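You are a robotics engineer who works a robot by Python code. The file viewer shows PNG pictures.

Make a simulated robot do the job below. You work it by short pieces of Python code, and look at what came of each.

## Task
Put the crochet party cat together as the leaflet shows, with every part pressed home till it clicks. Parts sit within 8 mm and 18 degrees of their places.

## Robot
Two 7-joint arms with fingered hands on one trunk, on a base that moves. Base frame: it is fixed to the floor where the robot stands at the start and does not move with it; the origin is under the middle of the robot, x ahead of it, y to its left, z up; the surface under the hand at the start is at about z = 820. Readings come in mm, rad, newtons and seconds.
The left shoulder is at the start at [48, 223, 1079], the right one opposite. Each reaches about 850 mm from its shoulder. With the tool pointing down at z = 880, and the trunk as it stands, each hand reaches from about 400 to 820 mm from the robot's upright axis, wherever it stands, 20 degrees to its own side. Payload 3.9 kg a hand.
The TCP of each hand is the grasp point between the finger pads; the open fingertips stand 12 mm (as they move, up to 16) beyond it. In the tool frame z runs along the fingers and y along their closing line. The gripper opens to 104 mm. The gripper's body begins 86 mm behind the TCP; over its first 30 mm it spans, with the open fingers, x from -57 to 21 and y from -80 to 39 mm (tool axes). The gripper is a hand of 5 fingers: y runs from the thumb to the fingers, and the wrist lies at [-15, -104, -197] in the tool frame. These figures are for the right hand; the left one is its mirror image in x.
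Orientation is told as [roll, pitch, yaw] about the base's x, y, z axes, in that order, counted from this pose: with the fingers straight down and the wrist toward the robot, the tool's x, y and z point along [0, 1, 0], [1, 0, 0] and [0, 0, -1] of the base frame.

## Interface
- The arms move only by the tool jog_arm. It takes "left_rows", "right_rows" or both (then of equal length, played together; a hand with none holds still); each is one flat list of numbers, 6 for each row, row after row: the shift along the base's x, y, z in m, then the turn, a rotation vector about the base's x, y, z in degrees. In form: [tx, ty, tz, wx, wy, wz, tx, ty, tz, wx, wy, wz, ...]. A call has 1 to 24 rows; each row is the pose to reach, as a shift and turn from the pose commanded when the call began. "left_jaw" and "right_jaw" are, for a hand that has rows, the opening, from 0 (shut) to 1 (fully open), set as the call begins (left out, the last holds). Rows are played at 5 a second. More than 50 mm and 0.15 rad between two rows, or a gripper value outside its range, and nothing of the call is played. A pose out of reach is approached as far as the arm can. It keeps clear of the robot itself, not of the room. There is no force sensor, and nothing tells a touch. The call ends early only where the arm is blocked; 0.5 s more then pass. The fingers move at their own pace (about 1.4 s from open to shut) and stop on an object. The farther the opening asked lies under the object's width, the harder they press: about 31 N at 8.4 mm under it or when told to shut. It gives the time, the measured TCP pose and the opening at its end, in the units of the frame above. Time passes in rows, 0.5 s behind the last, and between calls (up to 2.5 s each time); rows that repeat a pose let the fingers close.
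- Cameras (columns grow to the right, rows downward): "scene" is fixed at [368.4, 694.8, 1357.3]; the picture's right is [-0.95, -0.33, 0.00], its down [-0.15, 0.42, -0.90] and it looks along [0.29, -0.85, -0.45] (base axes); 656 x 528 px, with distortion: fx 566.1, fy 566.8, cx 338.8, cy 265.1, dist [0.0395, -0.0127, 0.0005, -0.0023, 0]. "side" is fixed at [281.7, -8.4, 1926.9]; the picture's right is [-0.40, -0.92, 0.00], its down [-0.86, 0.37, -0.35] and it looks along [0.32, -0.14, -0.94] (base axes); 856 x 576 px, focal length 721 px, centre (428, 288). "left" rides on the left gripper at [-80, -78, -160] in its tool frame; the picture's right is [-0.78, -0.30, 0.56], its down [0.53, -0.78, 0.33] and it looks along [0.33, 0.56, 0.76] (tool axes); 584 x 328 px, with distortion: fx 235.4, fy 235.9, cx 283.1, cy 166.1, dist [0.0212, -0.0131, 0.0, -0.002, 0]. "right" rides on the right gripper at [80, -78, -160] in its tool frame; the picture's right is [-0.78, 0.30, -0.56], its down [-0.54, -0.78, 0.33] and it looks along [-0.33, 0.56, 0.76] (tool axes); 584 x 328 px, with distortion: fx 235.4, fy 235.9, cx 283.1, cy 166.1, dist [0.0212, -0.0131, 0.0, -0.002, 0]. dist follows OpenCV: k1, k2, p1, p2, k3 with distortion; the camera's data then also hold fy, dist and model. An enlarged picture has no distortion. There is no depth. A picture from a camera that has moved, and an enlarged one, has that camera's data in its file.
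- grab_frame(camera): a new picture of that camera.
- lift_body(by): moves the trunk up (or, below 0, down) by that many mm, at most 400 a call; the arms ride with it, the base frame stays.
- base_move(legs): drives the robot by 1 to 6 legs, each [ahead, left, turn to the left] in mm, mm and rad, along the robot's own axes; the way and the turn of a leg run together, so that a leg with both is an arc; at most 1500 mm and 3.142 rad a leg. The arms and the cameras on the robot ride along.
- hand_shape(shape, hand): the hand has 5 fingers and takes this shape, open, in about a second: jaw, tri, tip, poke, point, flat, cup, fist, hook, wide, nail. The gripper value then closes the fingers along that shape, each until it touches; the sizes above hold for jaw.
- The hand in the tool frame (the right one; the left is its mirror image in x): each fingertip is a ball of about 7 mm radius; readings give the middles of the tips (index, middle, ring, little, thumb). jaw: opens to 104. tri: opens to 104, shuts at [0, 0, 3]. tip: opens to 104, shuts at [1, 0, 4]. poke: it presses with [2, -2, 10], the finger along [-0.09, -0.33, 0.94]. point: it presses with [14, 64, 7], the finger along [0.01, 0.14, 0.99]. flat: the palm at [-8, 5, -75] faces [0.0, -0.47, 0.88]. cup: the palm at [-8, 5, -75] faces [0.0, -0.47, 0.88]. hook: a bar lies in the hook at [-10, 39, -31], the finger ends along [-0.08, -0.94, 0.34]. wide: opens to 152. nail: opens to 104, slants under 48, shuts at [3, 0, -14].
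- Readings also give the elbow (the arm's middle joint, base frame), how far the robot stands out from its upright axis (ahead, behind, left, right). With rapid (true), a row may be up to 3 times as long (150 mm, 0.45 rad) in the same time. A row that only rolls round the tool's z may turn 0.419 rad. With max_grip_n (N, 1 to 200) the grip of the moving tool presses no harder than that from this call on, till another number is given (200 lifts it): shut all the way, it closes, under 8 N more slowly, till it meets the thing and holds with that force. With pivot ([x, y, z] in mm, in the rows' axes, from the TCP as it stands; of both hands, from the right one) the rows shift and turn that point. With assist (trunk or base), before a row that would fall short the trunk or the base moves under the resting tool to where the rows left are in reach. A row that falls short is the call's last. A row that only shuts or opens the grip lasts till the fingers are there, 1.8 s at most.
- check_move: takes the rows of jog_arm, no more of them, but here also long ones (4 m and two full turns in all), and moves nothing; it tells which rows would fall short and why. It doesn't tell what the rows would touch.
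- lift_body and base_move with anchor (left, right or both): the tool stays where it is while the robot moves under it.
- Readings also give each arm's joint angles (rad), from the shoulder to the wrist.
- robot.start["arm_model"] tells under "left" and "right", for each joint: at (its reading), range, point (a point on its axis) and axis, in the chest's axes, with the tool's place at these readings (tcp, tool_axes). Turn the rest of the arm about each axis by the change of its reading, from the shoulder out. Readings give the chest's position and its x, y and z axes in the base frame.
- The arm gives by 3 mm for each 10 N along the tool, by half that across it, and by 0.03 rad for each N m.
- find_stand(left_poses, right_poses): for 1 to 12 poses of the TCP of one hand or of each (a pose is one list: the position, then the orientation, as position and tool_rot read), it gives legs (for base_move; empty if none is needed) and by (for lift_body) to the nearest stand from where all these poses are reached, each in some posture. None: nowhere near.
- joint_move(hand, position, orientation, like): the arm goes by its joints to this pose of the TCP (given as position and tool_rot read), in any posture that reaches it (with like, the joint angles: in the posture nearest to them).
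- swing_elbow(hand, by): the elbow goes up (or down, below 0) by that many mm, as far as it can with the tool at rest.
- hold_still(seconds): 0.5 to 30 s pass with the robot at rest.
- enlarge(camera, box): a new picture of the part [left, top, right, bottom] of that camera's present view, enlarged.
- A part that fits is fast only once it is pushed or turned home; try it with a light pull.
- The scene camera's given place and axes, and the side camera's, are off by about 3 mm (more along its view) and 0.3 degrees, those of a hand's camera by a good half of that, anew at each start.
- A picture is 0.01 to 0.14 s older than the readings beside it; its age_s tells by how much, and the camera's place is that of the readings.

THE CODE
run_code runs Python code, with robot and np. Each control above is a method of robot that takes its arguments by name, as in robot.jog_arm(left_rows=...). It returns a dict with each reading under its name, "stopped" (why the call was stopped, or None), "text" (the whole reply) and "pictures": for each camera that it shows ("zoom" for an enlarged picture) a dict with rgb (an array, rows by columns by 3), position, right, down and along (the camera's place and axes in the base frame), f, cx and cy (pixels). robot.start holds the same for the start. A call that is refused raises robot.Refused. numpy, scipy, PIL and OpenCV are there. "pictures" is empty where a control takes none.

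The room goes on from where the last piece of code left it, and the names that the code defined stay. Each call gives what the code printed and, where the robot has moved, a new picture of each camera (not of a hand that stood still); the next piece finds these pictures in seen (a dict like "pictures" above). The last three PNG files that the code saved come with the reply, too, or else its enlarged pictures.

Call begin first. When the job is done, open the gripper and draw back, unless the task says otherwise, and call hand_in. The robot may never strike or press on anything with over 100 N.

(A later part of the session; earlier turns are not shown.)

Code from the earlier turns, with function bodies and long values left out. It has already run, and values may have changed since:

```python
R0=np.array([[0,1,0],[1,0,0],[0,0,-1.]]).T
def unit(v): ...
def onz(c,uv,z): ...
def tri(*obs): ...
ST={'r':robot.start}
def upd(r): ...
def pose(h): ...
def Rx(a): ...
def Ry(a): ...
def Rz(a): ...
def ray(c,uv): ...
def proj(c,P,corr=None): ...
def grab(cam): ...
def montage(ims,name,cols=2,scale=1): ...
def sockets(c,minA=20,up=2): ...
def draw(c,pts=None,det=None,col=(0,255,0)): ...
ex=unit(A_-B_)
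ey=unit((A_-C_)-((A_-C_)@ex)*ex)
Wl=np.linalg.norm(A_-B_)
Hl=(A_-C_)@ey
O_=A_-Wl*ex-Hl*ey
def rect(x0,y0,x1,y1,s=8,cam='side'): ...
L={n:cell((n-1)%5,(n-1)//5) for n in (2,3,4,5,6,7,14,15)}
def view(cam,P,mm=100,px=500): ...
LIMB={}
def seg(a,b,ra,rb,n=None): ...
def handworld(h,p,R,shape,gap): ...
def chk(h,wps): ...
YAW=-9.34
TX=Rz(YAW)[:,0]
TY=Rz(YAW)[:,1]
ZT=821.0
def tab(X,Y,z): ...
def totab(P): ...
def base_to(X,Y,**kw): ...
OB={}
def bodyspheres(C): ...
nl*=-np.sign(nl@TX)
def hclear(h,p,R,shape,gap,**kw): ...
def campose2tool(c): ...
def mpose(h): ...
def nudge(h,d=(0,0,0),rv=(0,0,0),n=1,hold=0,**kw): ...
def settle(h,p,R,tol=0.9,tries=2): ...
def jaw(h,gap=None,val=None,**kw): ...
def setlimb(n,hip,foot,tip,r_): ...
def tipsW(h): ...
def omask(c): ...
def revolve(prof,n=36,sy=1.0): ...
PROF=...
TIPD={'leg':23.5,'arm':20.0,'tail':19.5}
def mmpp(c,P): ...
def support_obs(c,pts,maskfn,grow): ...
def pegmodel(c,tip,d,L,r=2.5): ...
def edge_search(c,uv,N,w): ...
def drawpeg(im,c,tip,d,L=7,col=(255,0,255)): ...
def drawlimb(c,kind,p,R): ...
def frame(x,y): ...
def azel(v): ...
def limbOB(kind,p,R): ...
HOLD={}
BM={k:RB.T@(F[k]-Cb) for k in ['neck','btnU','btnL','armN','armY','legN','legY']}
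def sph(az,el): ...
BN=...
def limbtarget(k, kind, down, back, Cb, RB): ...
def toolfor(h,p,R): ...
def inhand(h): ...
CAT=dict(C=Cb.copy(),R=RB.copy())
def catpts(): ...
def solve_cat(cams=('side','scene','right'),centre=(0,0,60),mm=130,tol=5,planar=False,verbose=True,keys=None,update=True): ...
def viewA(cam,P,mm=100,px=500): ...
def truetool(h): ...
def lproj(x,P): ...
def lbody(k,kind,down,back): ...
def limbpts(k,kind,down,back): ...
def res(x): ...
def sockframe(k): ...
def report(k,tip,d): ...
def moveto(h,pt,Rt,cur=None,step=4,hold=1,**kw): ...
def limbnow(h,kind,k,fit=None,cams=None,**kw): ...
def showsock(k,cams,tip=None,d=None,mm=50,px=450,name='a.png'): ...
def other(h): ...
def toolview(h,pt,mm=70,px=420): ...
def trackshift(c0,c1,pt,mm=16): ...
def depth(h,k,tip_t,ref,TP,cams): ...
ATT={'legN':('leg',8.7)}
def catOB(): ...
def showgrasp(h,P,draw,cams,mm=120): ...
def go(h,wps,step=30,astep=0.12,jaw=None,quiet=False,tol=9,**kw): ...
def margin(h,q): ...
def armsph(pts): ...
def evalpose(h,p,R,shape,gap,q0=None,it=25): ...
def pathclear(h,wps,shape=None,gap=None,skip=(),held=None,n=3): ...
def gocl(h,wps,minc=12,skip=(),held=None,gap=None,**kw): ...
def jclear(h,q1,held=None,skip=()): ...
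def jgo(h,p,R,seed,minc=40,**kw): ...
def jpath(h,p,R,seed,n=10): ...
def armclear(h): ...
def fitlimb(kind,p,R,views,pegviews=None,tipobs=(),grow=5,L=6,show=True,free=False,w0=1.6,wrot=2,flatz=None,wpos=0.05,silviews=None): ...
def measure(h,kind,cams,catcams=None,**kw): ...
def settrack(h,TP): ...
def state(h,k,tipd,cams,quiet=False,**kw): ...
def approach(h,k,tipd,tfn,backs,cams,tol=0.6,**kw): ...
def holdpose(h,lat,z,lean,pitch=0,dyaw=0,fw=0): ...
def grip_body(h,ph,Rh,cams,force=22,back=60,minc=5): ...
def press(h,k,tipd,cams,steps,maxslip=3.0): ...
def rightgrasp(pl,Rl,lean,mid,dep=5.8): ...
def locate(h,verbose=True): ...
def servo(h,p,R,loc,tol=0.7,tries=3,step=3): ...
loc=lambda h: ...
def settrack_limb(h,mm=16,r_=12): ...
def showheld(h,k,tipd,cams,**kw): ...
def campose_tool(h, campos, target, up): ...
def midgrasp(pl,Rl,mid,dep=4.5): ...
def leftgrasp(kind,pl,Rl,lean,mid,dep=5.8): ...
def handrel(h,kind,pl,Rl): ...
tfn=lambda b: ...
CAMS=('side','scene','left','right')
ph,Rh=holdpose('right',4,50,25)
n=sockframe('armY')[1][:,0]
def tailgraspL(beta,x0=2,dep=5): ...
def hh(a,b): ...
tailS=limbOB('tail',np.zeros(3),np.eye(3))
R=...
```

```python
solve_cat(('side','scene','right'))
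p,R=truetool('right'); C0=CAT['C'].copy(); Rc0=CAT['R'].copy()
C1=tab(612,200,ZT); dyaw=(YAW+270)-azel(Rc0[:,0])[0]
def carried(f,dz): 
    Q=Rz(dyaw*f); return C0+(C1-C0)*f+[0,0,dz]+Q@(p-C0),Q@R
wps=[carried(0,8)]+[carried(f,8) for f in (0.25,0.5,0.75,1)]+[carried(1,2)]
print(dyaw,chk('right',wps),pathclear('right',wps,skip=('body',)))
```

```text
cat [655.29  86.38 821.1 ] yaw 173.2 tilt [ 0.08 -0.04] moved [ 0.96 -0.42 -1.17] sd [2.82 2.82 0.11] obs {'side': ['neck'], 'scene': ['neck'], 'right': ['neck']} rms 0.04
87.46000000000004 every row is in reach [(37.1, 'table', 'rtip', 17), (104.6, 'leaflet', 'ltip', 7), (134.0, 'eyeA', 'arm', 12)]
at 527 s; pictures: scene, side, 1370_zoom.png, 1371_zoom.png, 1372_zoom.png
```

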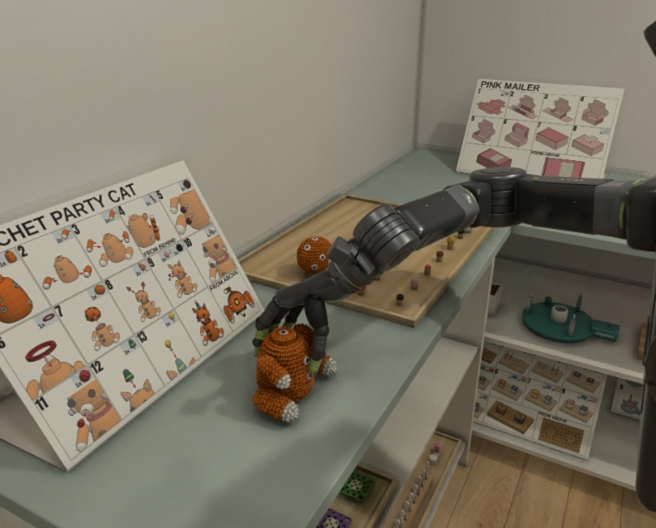

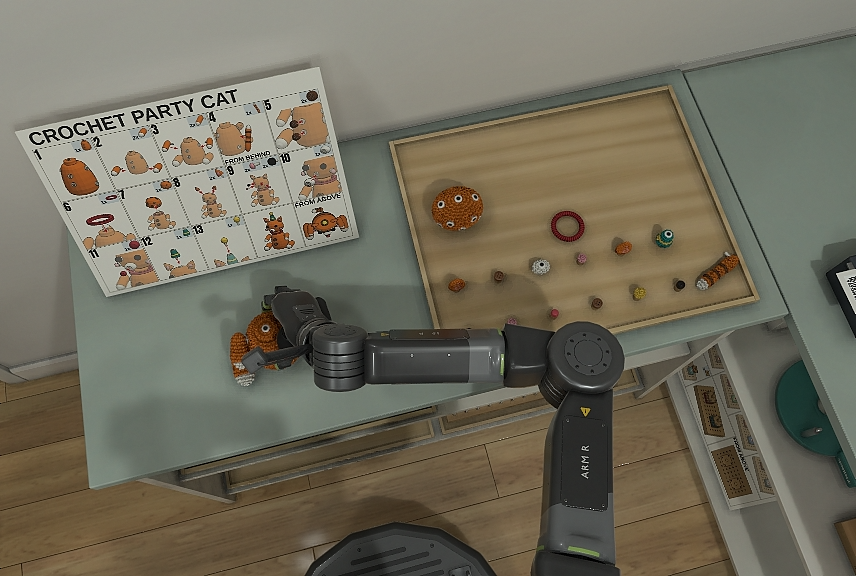

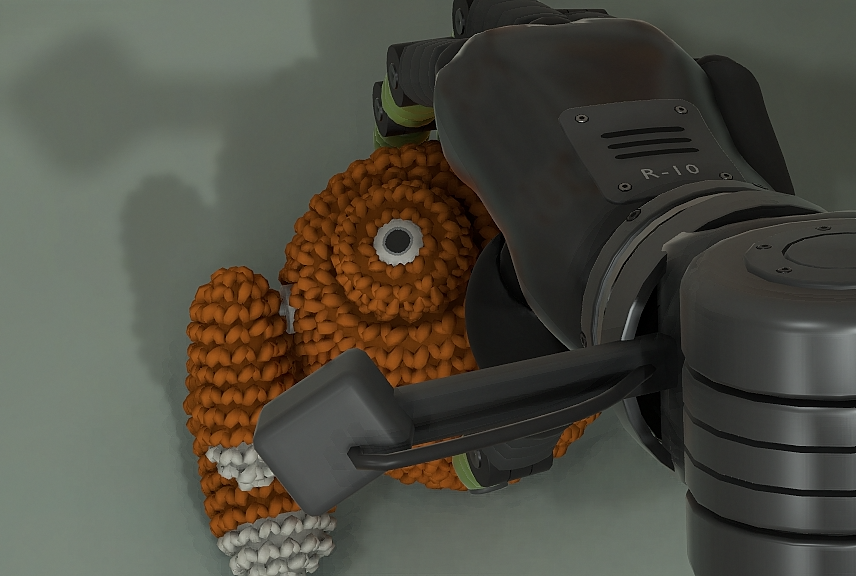

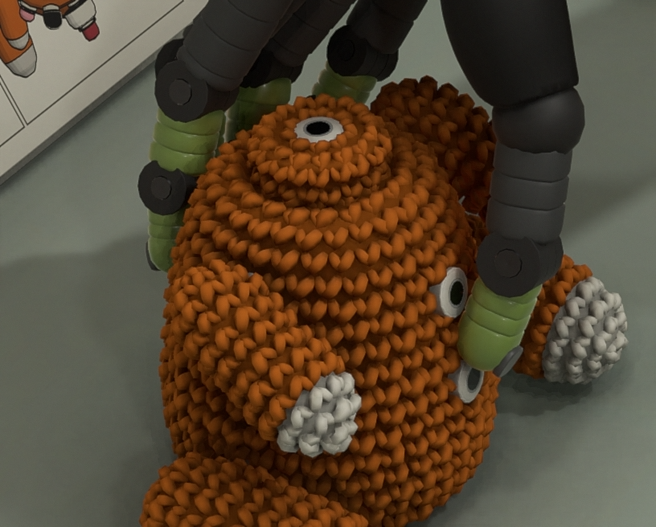

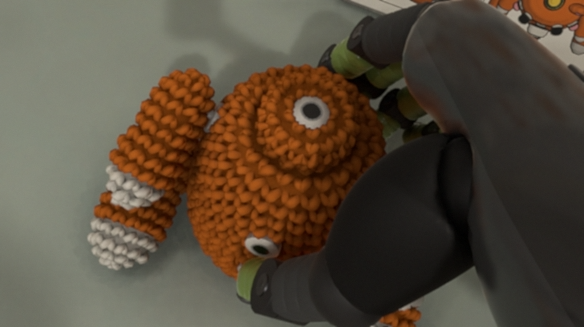

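```python
go('right',wps[:1],step=4)
go('right',wps[1:-1],step=10,astep=0.06)
P,Q=mpose('right'); moveto('right',wps[-1][0]-[0,0,1.5],wps[-1][1],cur=(P,Q),step=2,hold=2)
jaw('right',gap=104); nudge('right',n=1,hold=2)
p,R=pose('right'); nudge('right',-R[:,2]*100,n=6)
CAT.update(C=C1.copy(),R=Rz(dyaw)@Rc0); catOB()
gocl('right',(tab(560,0,980),Rz(YAW+10)@Rx(20)@R0))
solve_cat(('side','scene','right'),planar=True,tol=7)
Pt=CAT['C']+CAT['R']@[-43,0,23]
vv=[view(cam,CAT['C']+[0,0,45],170,600) for cam in ('scene','right')]
montage([draw(c,{'t':Pt},sockets(c)) for c in vv],'a.png',2)
```

```text
right at [653.   80.5 879.4] err [-0.26  0.66  3.2 ] [-0.   -0.18 -0.02] gap 70.1 q [ 1.5   0.46 -1.44  1.83  0.83 -1.15  1.59]
right at [640.9  95.4 882.6] err [ 0.55 -0.15 -0.1 ] [ 0.09 -0.17  0.  ] gap 69.5 q [ 1.51  0.1  -1.24  0.87  1.97 -1.49 -0.67]
right gap 96.9 [[6.5, 57.3, 3.3], [-11.3, 59.1, 4.0], [-27.3, 59.4, 0.8], [-41.9, 54.2, -18.1], [1.4, -60.3, 2.4]]
clear [(47.7, 'body', 'mtip', 2), (121.7, 'earA', 'ltip', 11), (130.4, 'table', 'rtip', 0)]
right at [552.6 -91.9 975.7] err [-0.02  1.02  4.3 ] [ 0.12  0.06 -0.37] gap 101.8 q [ 1.81  1.07 -1.45  2.17  1.37 -1.1   1.12]
cat [637.04  98.09 821.02] yaw -100.3 tilt [-0. -0.] moved [0.69 0.07 0.02] sd [0.07 0.06 0.07] obs {'side': ['neck', 'btnU'], 'scene': ['neck'], 'right': ['neck', 'btnU', 'btnL']} rms 0.03
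at 544 s; pictures: scene, right, side, a.png
```

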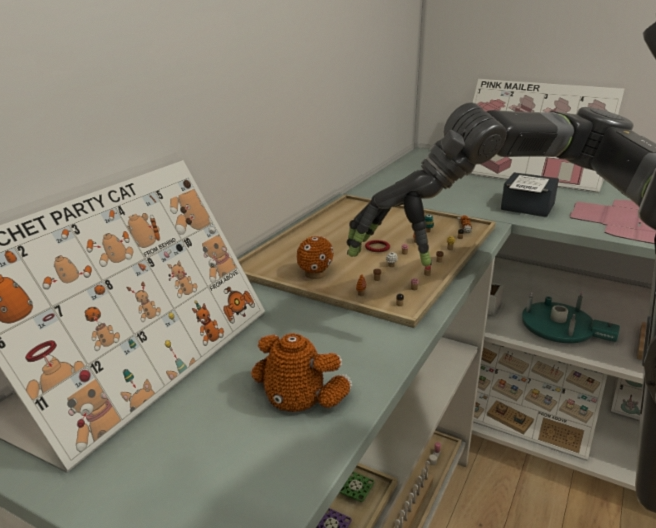

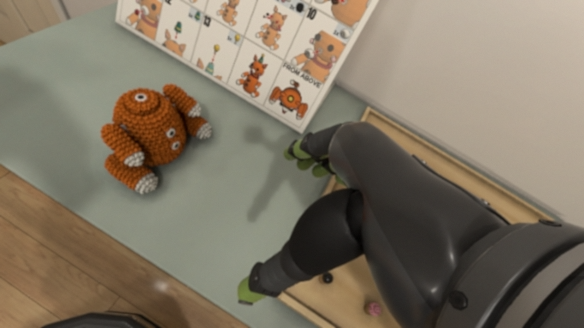

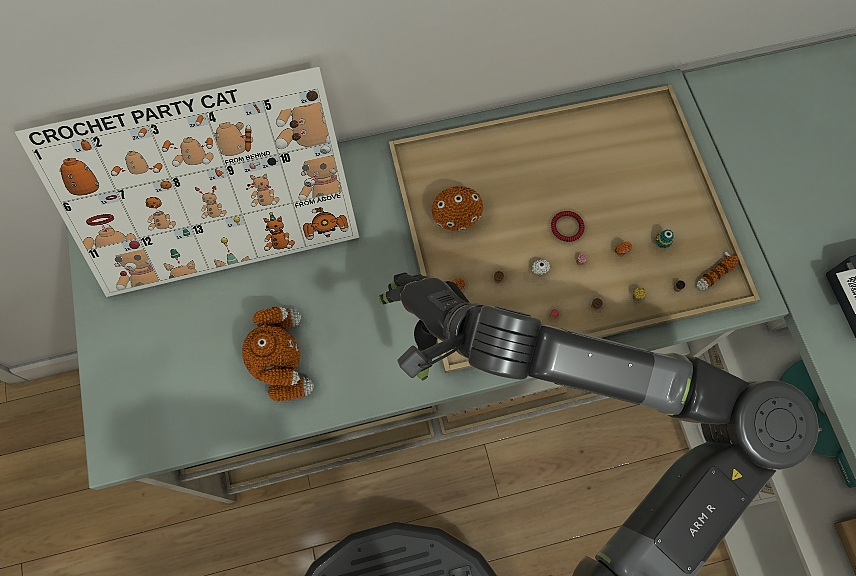

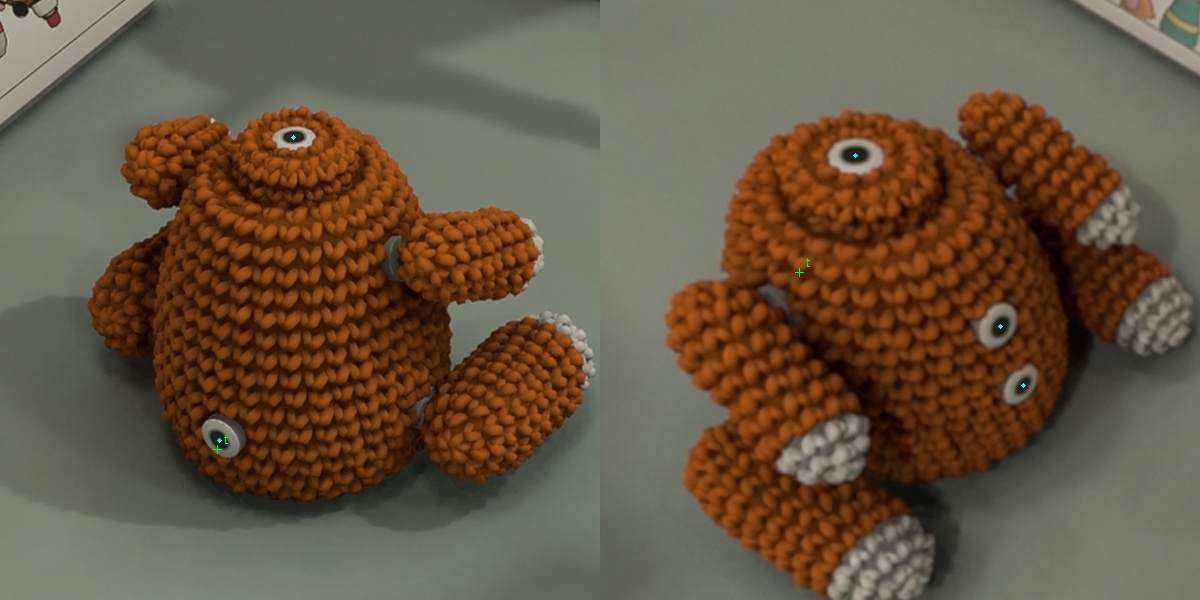

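```python
import inspect
names=[k for k,v in globals().items() if callable(v) and getattr(v,'__module__',None)=='__main__']
print(names)
c=grab('scene'); s=grab('side')
from PIL import Image
Image.fromarray(c['rgb']).save('a.png'); Image.fromarray(s['rgb']).save('b.png')
```

```text
[]
at 544 s; pictures: a.png, b.png
```

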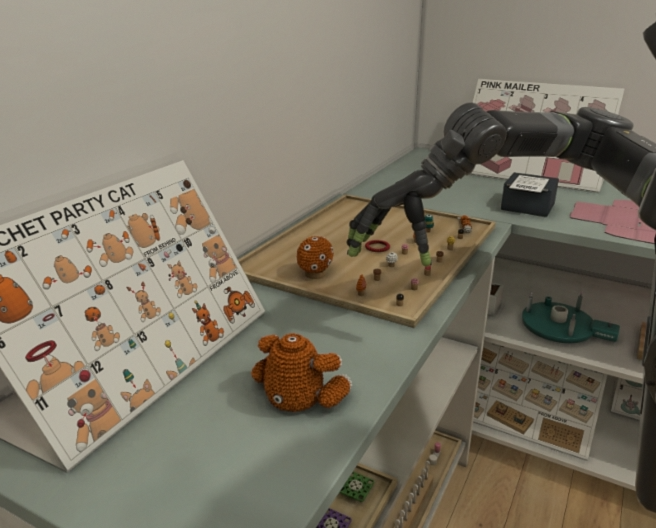

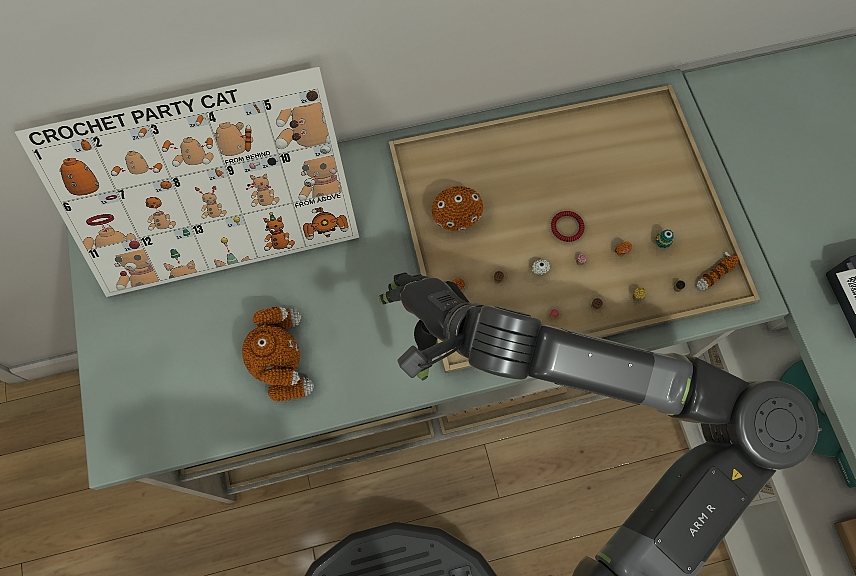

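```python
np.set_printoptions(precision=2,suppress=True)
solve_cat(('side','scene'),planar=True)
g=CAT['C']+CAT['R']@np.array([-42.7,0,26])
v=view('scene',g,70,450); det=sockets(v); print([(d[0],d[1]*mmpp(v,g),d[2]*mmpp(v,g)) for d in det])
d=min(det,key=lambda d:np.linalg.norm(d[0]-proj(v,g)))
o,dr=ray(v,d[0]); n=CAT['R'][:,1]
# along the ray: cat coordinates for several x
for x in (-42,-42.5,-43,-43.5):
    t=(x-(CAT['R'].T@(o-CAT['C']))[0])/(CAT['R'].T@dr)[0]; print(x,CAT['R'].T@(o+dr*t-CAT['C']))
print('ray in cat',CAT['R'].T@dr)
Pt=(LIMB['tail']['hip']+LIMB['tail']['foot'])/2
montage([draw(v,{'t':g},det),view('side',Pt,130,450),view('scene',Pt,130,450)],'a.png',3)
print(type(L), (L.keys() if hasattr(L,'keys') else len(L)))
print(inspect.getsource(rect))
```

```text
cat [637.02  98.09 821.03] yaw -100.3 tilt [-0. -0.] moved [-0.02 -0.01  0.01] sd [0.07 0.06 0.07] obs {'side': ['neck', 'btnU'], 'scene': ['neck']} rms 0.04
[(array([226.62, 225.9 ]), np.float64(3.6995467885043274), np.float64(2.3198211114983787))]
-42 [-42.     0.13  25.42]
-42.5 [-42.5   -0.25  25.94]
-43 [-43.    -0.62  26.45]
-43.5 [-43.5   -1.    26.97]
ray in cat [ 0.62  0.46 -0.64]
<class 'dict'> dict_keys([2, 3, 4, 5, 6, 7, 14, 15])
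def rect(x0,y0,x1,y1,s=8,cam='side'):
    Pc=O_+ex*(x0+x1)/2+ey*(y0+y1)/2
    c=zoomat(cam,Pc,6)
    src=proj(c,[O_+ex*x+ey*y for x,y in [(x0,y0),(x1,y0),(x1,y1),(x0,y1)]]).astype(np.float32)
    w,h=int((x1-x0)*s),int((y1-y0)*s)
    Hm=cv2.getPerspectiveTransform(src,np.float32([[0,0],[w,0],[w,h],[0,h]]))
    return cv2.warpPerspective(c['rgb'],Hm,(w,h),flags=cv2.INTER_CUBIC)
at 544 s; pictures: a.png
```

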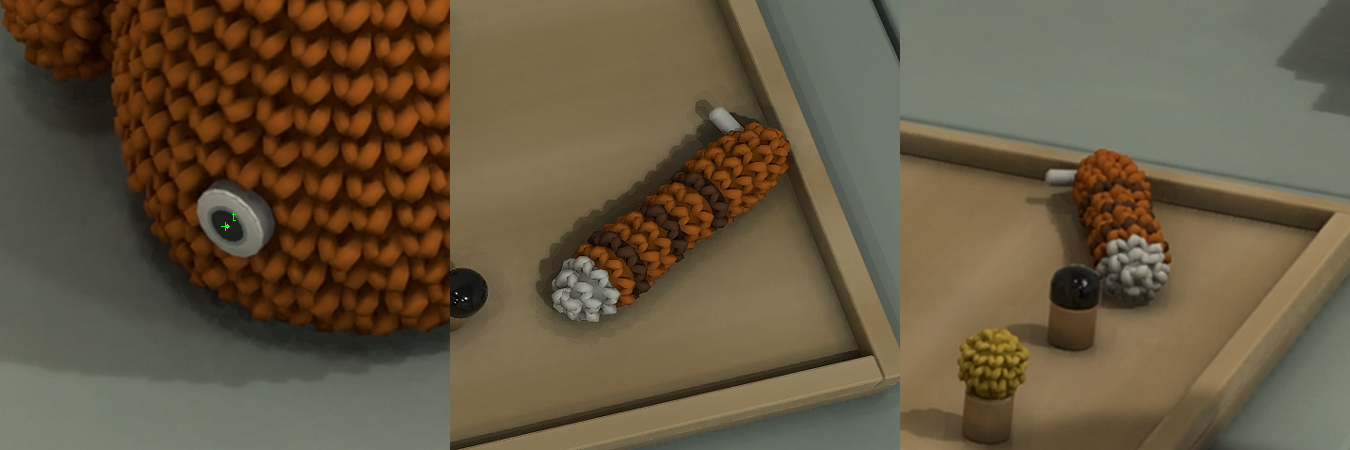

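```python
BM['tail']=np.array([-42.35,-0.13,25.78]); BN['tail']=np.array([-1.,0,0])
montage([L[4],L[14],L[15]],'a.png',3)
montage([L[5],L[6],L[7]],'b.png',3)
```

```text
at 544 s; pictures: a.png, b.png
```

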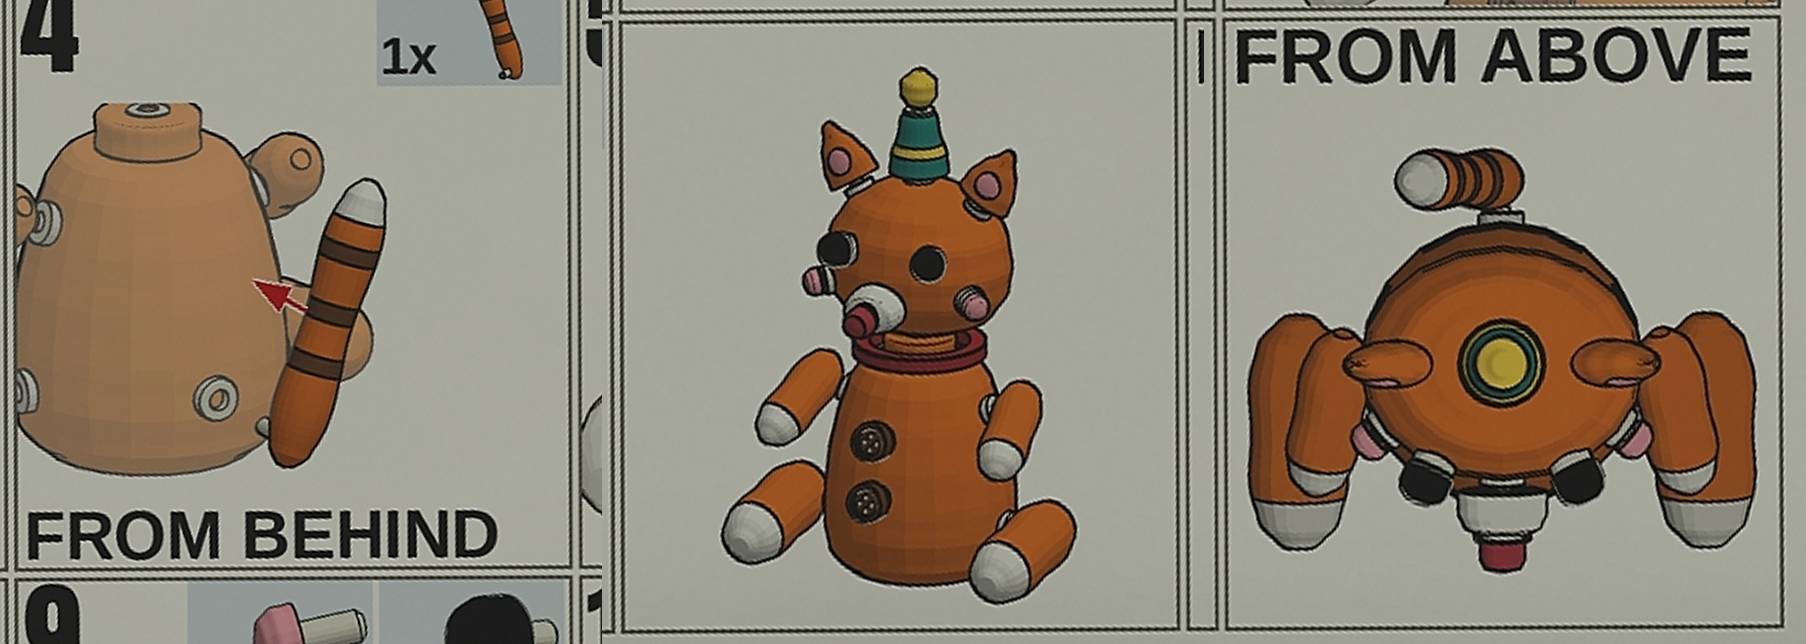

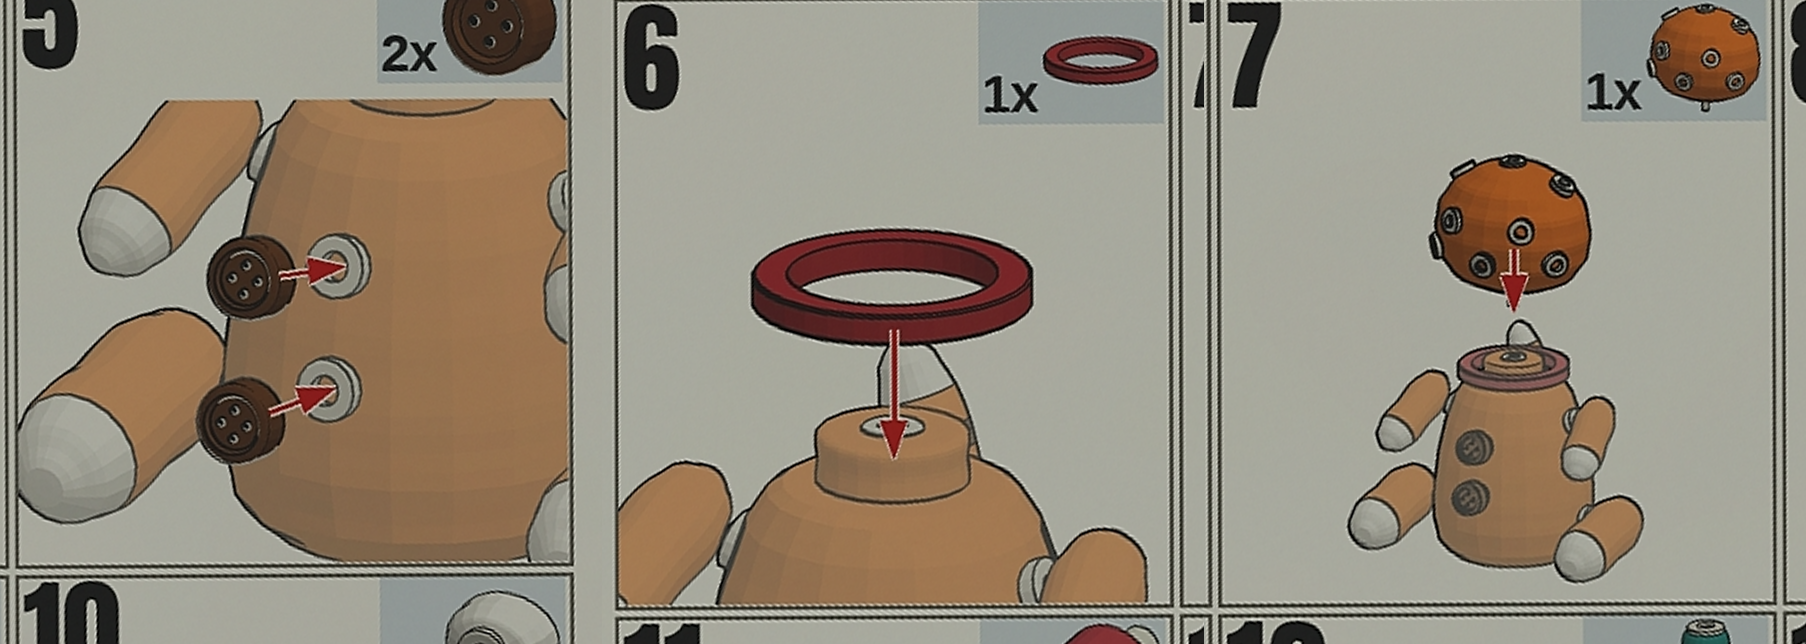

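```python
print(pose('right')[0],pose('left')[0],armclear('right'),armclear('left'))
base_to(100,-90)
print(totab(pose('right')[0]),totab(pose('left')[0]),armclear('right'),armclear('left'))
hip,foot,tip=LIMB['tail']['hip'],LIMB['tail']['foot'],LIMB['tail']['tip']
x=unit(foot-hip); Rl=frame(x,unit(np.cross([0,0,-1.],x))*1); print(Rl)
pl=tip-Rl[:,1]*19.5
vv=[view('side',pl+x*30,120,450),view('scene',pl+x*30,120,450)]
pl,Rl=fitlimb('tail',pl,Rl,vv,free=True)
TL=(pl,Rl)
```

```text
[552.6 -91.9 975.7] [508.8 643.9 918.5] (276.7, 'table', '') (131.2, 'scenecam', '')
base (array([ 98.68, -89.17]), -0.155)
[ 559.44 -234.31  975.9 ] [397.01 484.66 920.7 ] (272.5, 'pom', '') (267.0, 'scenecam', '')
[[-0.22  0.98  0.  ]
 [ 0.98  0.22  0.  ]
 [ 0.    0.   -1.  ]]
profile [[-11.1, 1.0], [-10.1, 4.1], [-7.0, 7.6], [-2.0, 9.7], [5.0, 10.7], [20.0, 11.3], [40.0, 11.4], [55.0, 11.2], [66.0, 10.7]]
limb [ 492.37 -644.68  835.24] axis [103.9   4.6] peg [13.2  9.2] tip [ 511.11 -640.3   838.36]
at 546 s; pictures: scene, right, left, side, fit.png
```

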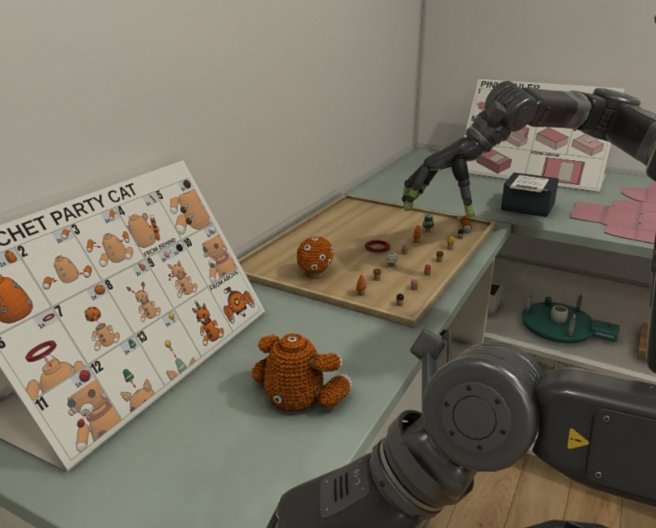

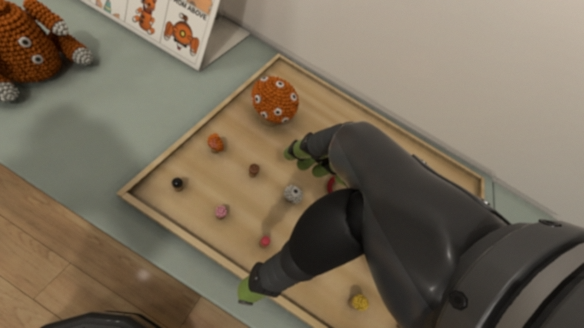

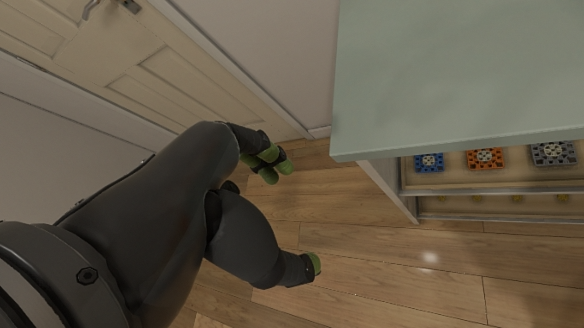

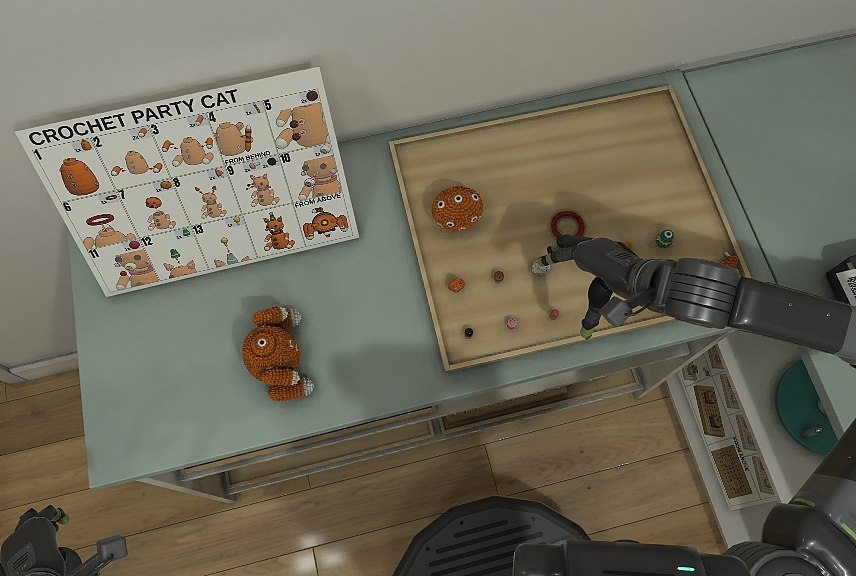

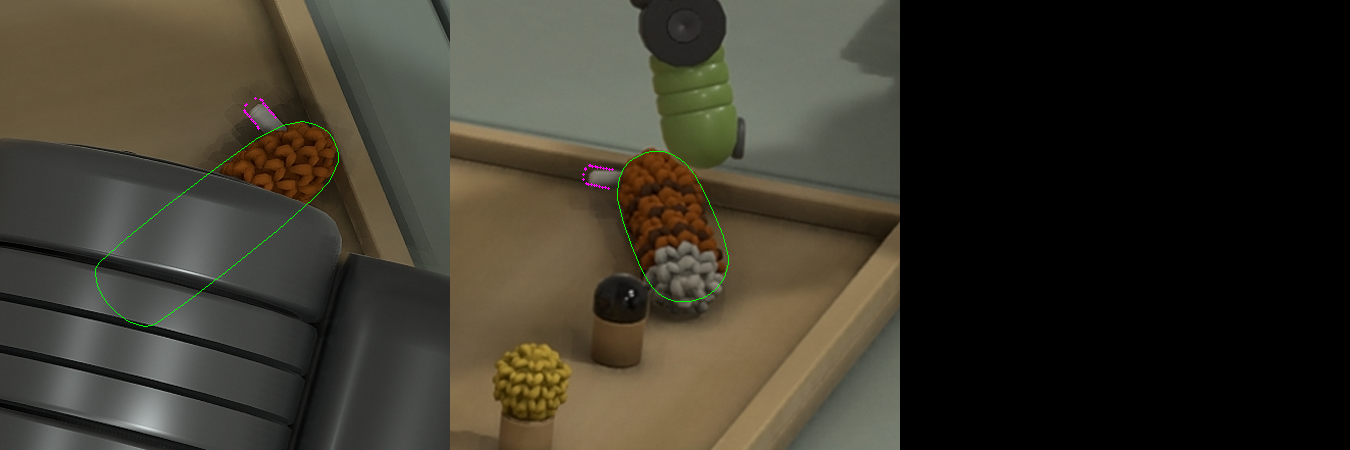

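```python
PROF['tail']=[(-11,1),(-10,4),(-7,7.5),(-2,9.5),(5,10.3),(20,10.8),(40,11),(55,10.8),(62,10.3)]
upd(robot.hand_shape(shape='tri',hand='right')); jaw('right',gap=52)
pl=tip-frame(x,unit(np.cross([0,0,-1.],x)))[:,1]*19.5; Rl=frame(x,unit(np.cross([0,0,-1.],x)))
def tailmid(pl,Rl,mid=32,dep=5):
    zt=np.array([0,0,-1.]); yt=unit(Rl[:,1]*[1,1,0]); R=np.c_[np.cross(yt,zt),yt,zt]
    return pl+Rl[:,0]*mid-zt*dep,R
pg,Rg=tailmid(pl,Rl); print(pg,hclear('right',pg,Rg,'tri',52,n=5))
print(evalpose('right',pg,Rg,'tri',52)[:3])
gocl('right',[(pg+[0,0,135],Rg),(pg+[0,0,60],Rg)],step=20)
locate('right')
vv=[viewA('right',pl+x*30,120,450),view('scene',pl+x*30,120,450),view('side',pl+x*30,120,450)]
montage([drawlimb(c,'tail',pl,Rl) for c in vv],'a.png',3)
```

```text
right gap 51.4 [[8.0, 33.1, 4.2], [-8.4, 32.6, 4.1], [-24.7, -7.4, -55.3], [-35.6, -8.4, -62.1], [0.0, -34.0, 2.6]]
[ 483.17 -614.85  841.05] [(-1.4, 'rim', 'ttip'), (2.0, 'tray', 'mtip'), (9.0, 'table', 'mtip'), (14.6, 'tail', 'itip'), (41.2, 'hat', 'i')]
(array([ 1.23,  1.49, -1.23,  1.74,  1.63, -0.82, -0.18]), np.float64(0.0002540748268028361), np.float64(0.7714547894839279))
clear [(51.1, 'tail', 'mtip', 18), (53.9, 'rim', 'ttip', 18), (60.7, 'hat', 'itip', 18)]
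right at [ 481.  -613.7  899.3] err [ 2.17 -1.15  1.75] [-0.06 -0.01 -0.08] gap 51.4 q [ 1.57  1.52 -1.41  1.77  1.67 -0.97 -0.15]
locate ['hatTop'] [-0.55  0.32  0.09] rms 0.0
at 554 s; pictures: scene, right, side, a.png
```

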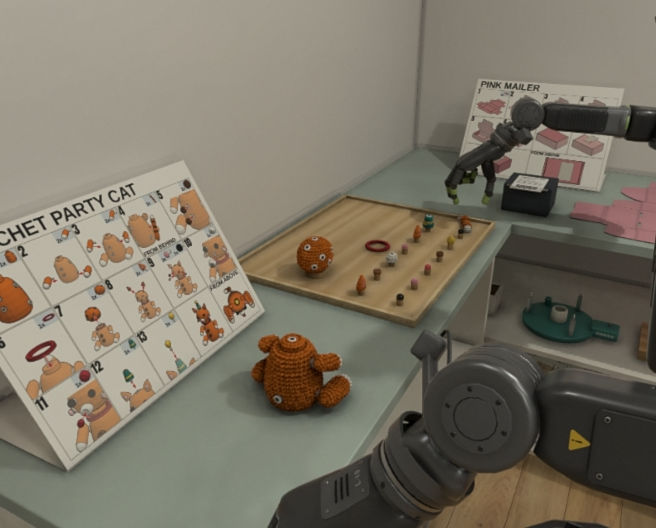

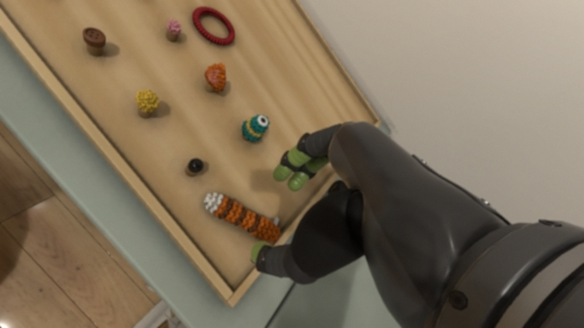

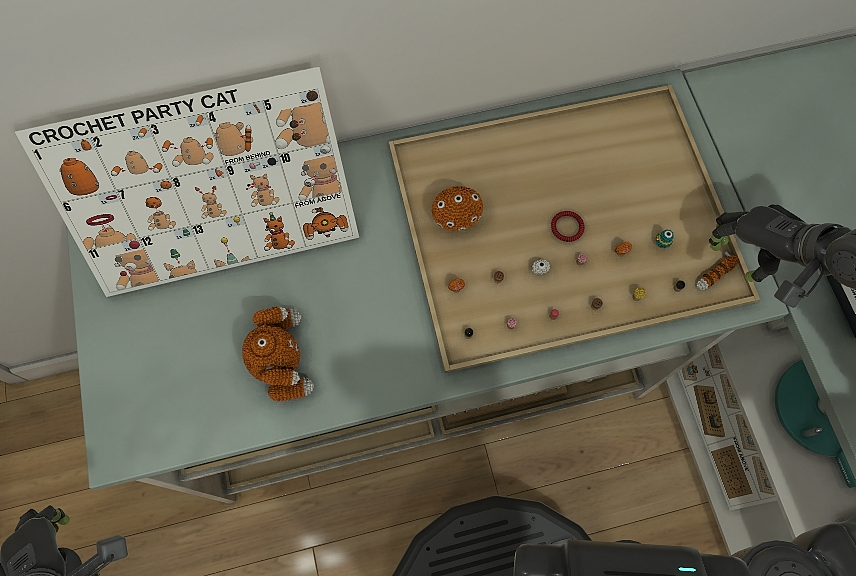

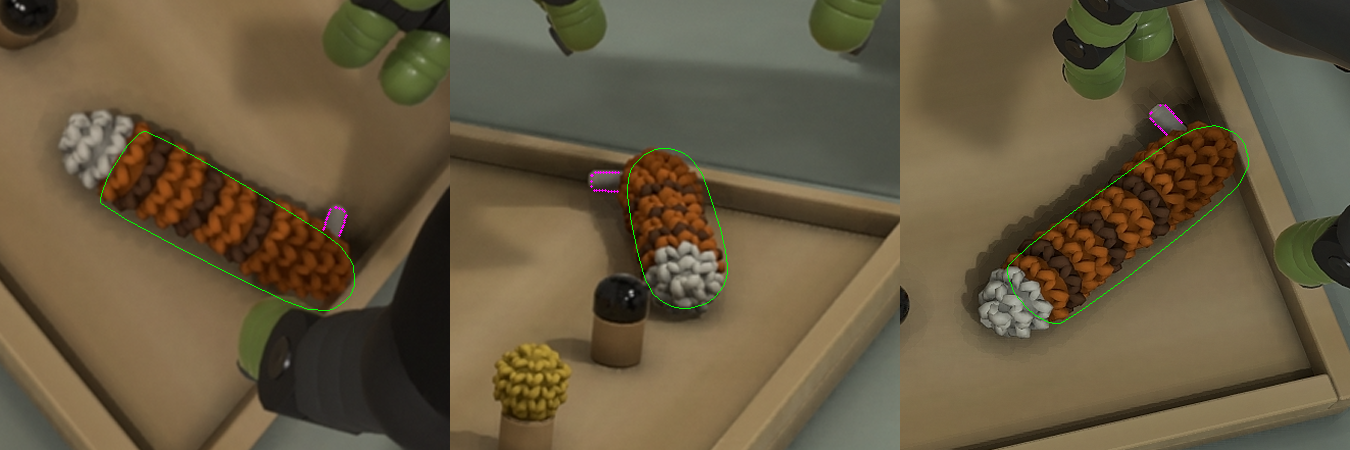

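```python
TIPD['tail']=18.0
PROF['tail']=[(-10,1),(-9,3.7),(-6.5,6.8),(-2,8.8),(5,9.6),(20,10.2),(40,10.7),(55,10.6),(62,10.2)]
pl=tip-Rl[:,1]*18
pl,Rl=fitlimb('tail',pl,Rl,vv,free=True,silviews=[vv[0],vv[2]],w0=1.0,wrot=20)
for uv in [(350,378),(200,413),(410,352),(375,270)]: print(uv,totab(onz(vv[2],uv,837)))
print('white end',tri((vv[0],(62,130)),(vv[2],(86,324))))
w=tri((vv[0],(62,130)),(vv[2],(86,324)))[0]; print(Rl.T@(w-pl))
```

```text
profile [[-9.6, 1.0], [-8.6, 3.5], [-6.5, 6.8], [-2.0, 9.5], [5.0, 9.6], [20.0, 10.2], [40.0, 11.3], [55.0, 10.6], [62.0, 10.6]]
limb [ 492.03 -645.24  836.79] axis [103.5   0.4] peg [13.5  0.6] tip [ 509.53 -641.05  836.98]
(350, 378) [ 528.51 -545.07  837.  ]
(200, 413) [ 529.01 -503.15  837.  ]
(410, 352) [ 531.44 -563.23  837.  ]
(375, 270) [ 555.25 -563.31  837.  ]
white end (array([ 473.69, -568.21,  835.72]), [0.31, 0.31])
[79.17  0.1   1.58]
at 554 s; pictures: fit.png
```

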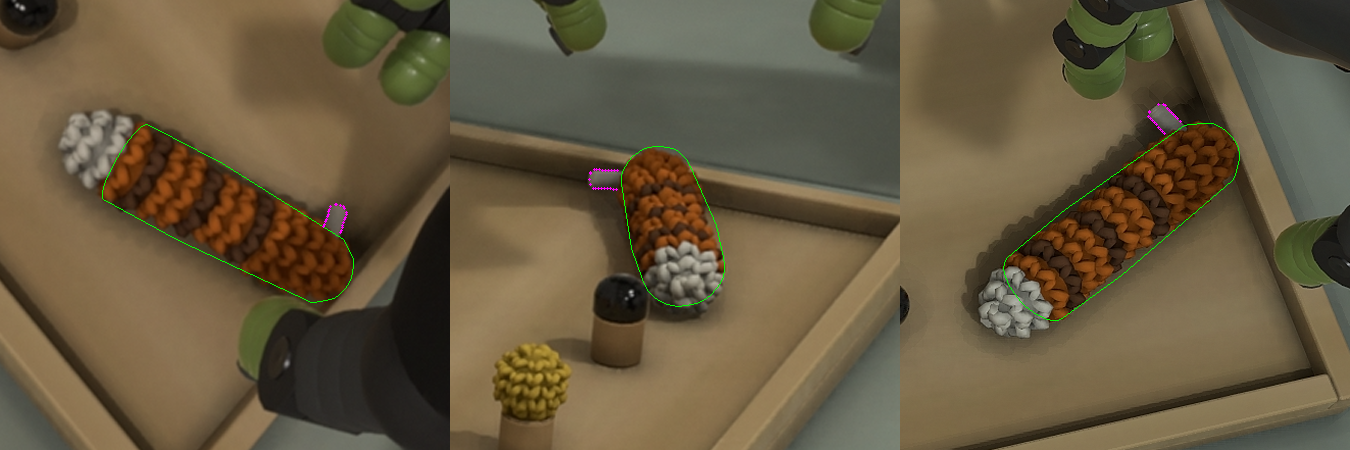

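```python
def clear(sp,lab=None,skip=(),extra=None,n=4):
    res=[]; t=np.c_[sp[:,:3]@TX,sp[:,:3]@TY,sp[:,2]]; r=sp[:,3]
    def box(lo,hi): return np.linalg.norm(np.maximum(np.maximum(np.array(lo)-t,t-np.array(hi)),0),axis=1)-r
    D={'table':box([484,-2000,0],[1000,500,ZT]),'wall':972-t[:,0]-r,'tray':box([519,-578,0],[945,-58,827.5])}
    D['rim']=np.min([box([519,-578,0],[530,-58,837]),box([930,-578,0],[945,-58,837]),box([519,-70,0],[945,-58,837]),box([519,-578,0],[945,-563,837])],0)
    q=sp[:,:3]-O_; D['leaflet']=np.linalg.norm(np.c_[np.maximum(np.maximum(-q@ex,q@ex-Wl),0),np.maximum(np.maximum(-q@ey,q@ey-Hl),0),np.maximum(q@nl,0)],axis=1)-r
    for k,o in {**OB,**(extra or {})}.items():
        D[k]=(np.linalg.norm(sp[:,None,:3]-o[None,:,:3],axis=2)-r[:,None]-o[None,:,3]).min(1)
    for k,d in D.items():
        if k in skip: continue
        i=d.argmin(); res.append((round(float(d[i]),1),k,lab[i] if lab else ''))
    return sorted(res)[:n]
def limbOB(kind,p,R):
    a,b,r_={'leg':(0,38,15.5),'arm':(0,31,12.5),'tail':(0,69,10.7)}[kind]
    return np.array(seg(p+R[:,0]*a,p+R[:,0]*b,r_-1,r_)+seg(p+R[:,1]*12,p+R[:,1]*(TIPD[kind]-2),2.5,2.5))
PROF['tail']=[(-9.6,1),(-8.6,3.5),(-6.5,6.8),(-2,9.2),(5,9.7),(20,10.3),(40,10.9),(55,10.7),(62,10.4)]
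OB['tail']=limbOB('tail',pl,Rl)
pg,Rg=tailmid(pl,Rl,35,5); print(pg,hclear('right',pg,Rg,'tri',40,n=5))
jaw('right',gap=40)
servo('right',pg+[0,0,22],Rg,loc,step=8,tol=1)
servo('right',pg+[0,0,0.5],Rg,loc,step=4)
showgrasp('right',pl+Rl[:,0]*35,lambda c:drawlimb(c,'tail',pl,Rl),('right','scene','side'))
```

```text
[ 483.87 -611.21  842.01] [(3.5, 'tray', 'mtip'), (9.5, 'tail', 'ttip'), (10.0, 'table', 'mtip'), (13.0, 'rim', 'ttip'), (41.6, 'hat', 'i')]
right gap 40.5 [[8.6, 25.9, 3.3], [-8.8, 27.2, 3.1], [-24.7, -7.4, -55.3], [-36.5, -7.5, -61.9], [-0.1, -27.4, 3.3]]
servo right err(tool) [0.66 0.2  1.31]
servo right err(tool) [0.27 0.57 0.53]
at 561 s; pictures: scene, right, side, a.png
```

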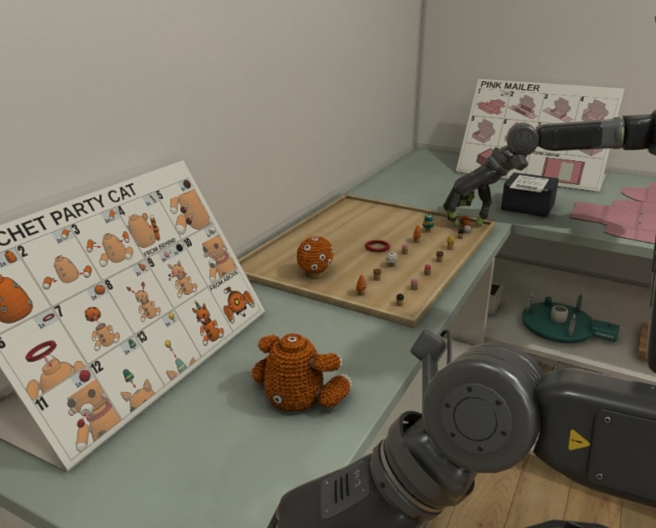

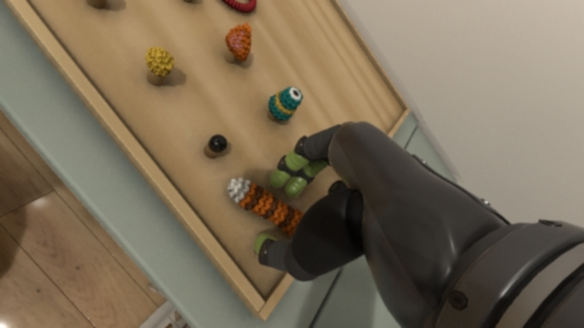

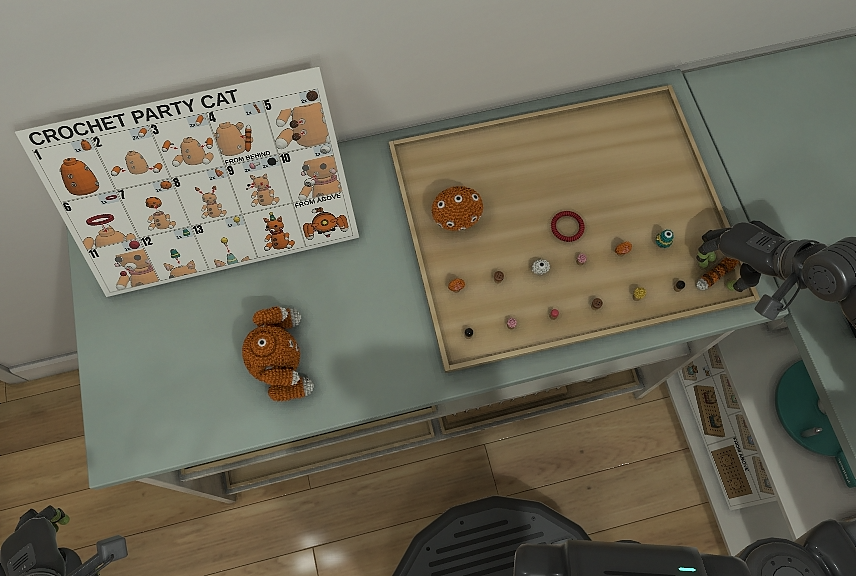

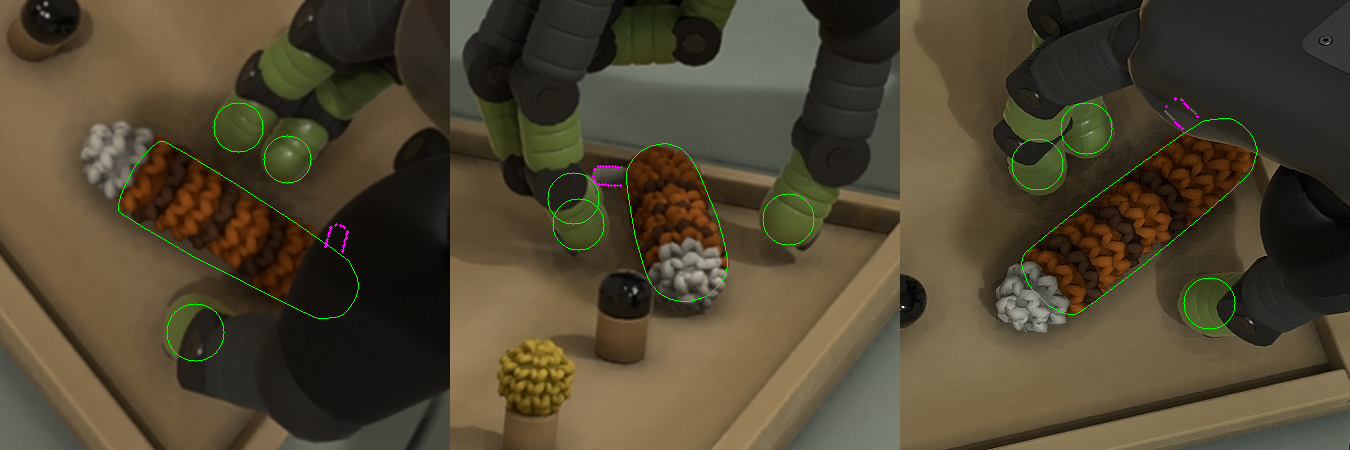

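```python
nudge('right',(0,0,-0.8),hold=1)
jaw('right',gap=10,max_grip_n=5); jaw('right',gap=6,max_grip_n=9)
p,R=loc('right'); HOLD['right']=(R.T@(pl-p),R.T@Rl)
nudge('right',(0,2,12),n=4); nudge('right',(0,3,45),n=5,hold=1)
del OB['tail']
p2,R2=inhand('right')
vv=[view(c,p2+R2[:,0]*35,120,450) for c in ('right','scene','side')]
montage([drawlimb(c,'tail',p2,R2) for c in vv],'a.png',3); print(ST['r']['right_finger_gap'])
```

```text
right gap 19.1 [[9.5, 14.2, 3.7], [-8.5, 14.7, 2.6], [-25.4, -6.6, -61.9], [-35.9, -7.3, -65.7], [-0.3, -14.9, 1.3]]
right gap 14.8 [[7.7, 13.9, 4.5], [-8.9, 13.7, 3.4], [-25.6, -5.6, -64.6], [-37.3, -6.5, -70.6], [-0.3, -13.5, 2.1]]
14.7
at 567 s; pictures: scene, right, side, a.png
```

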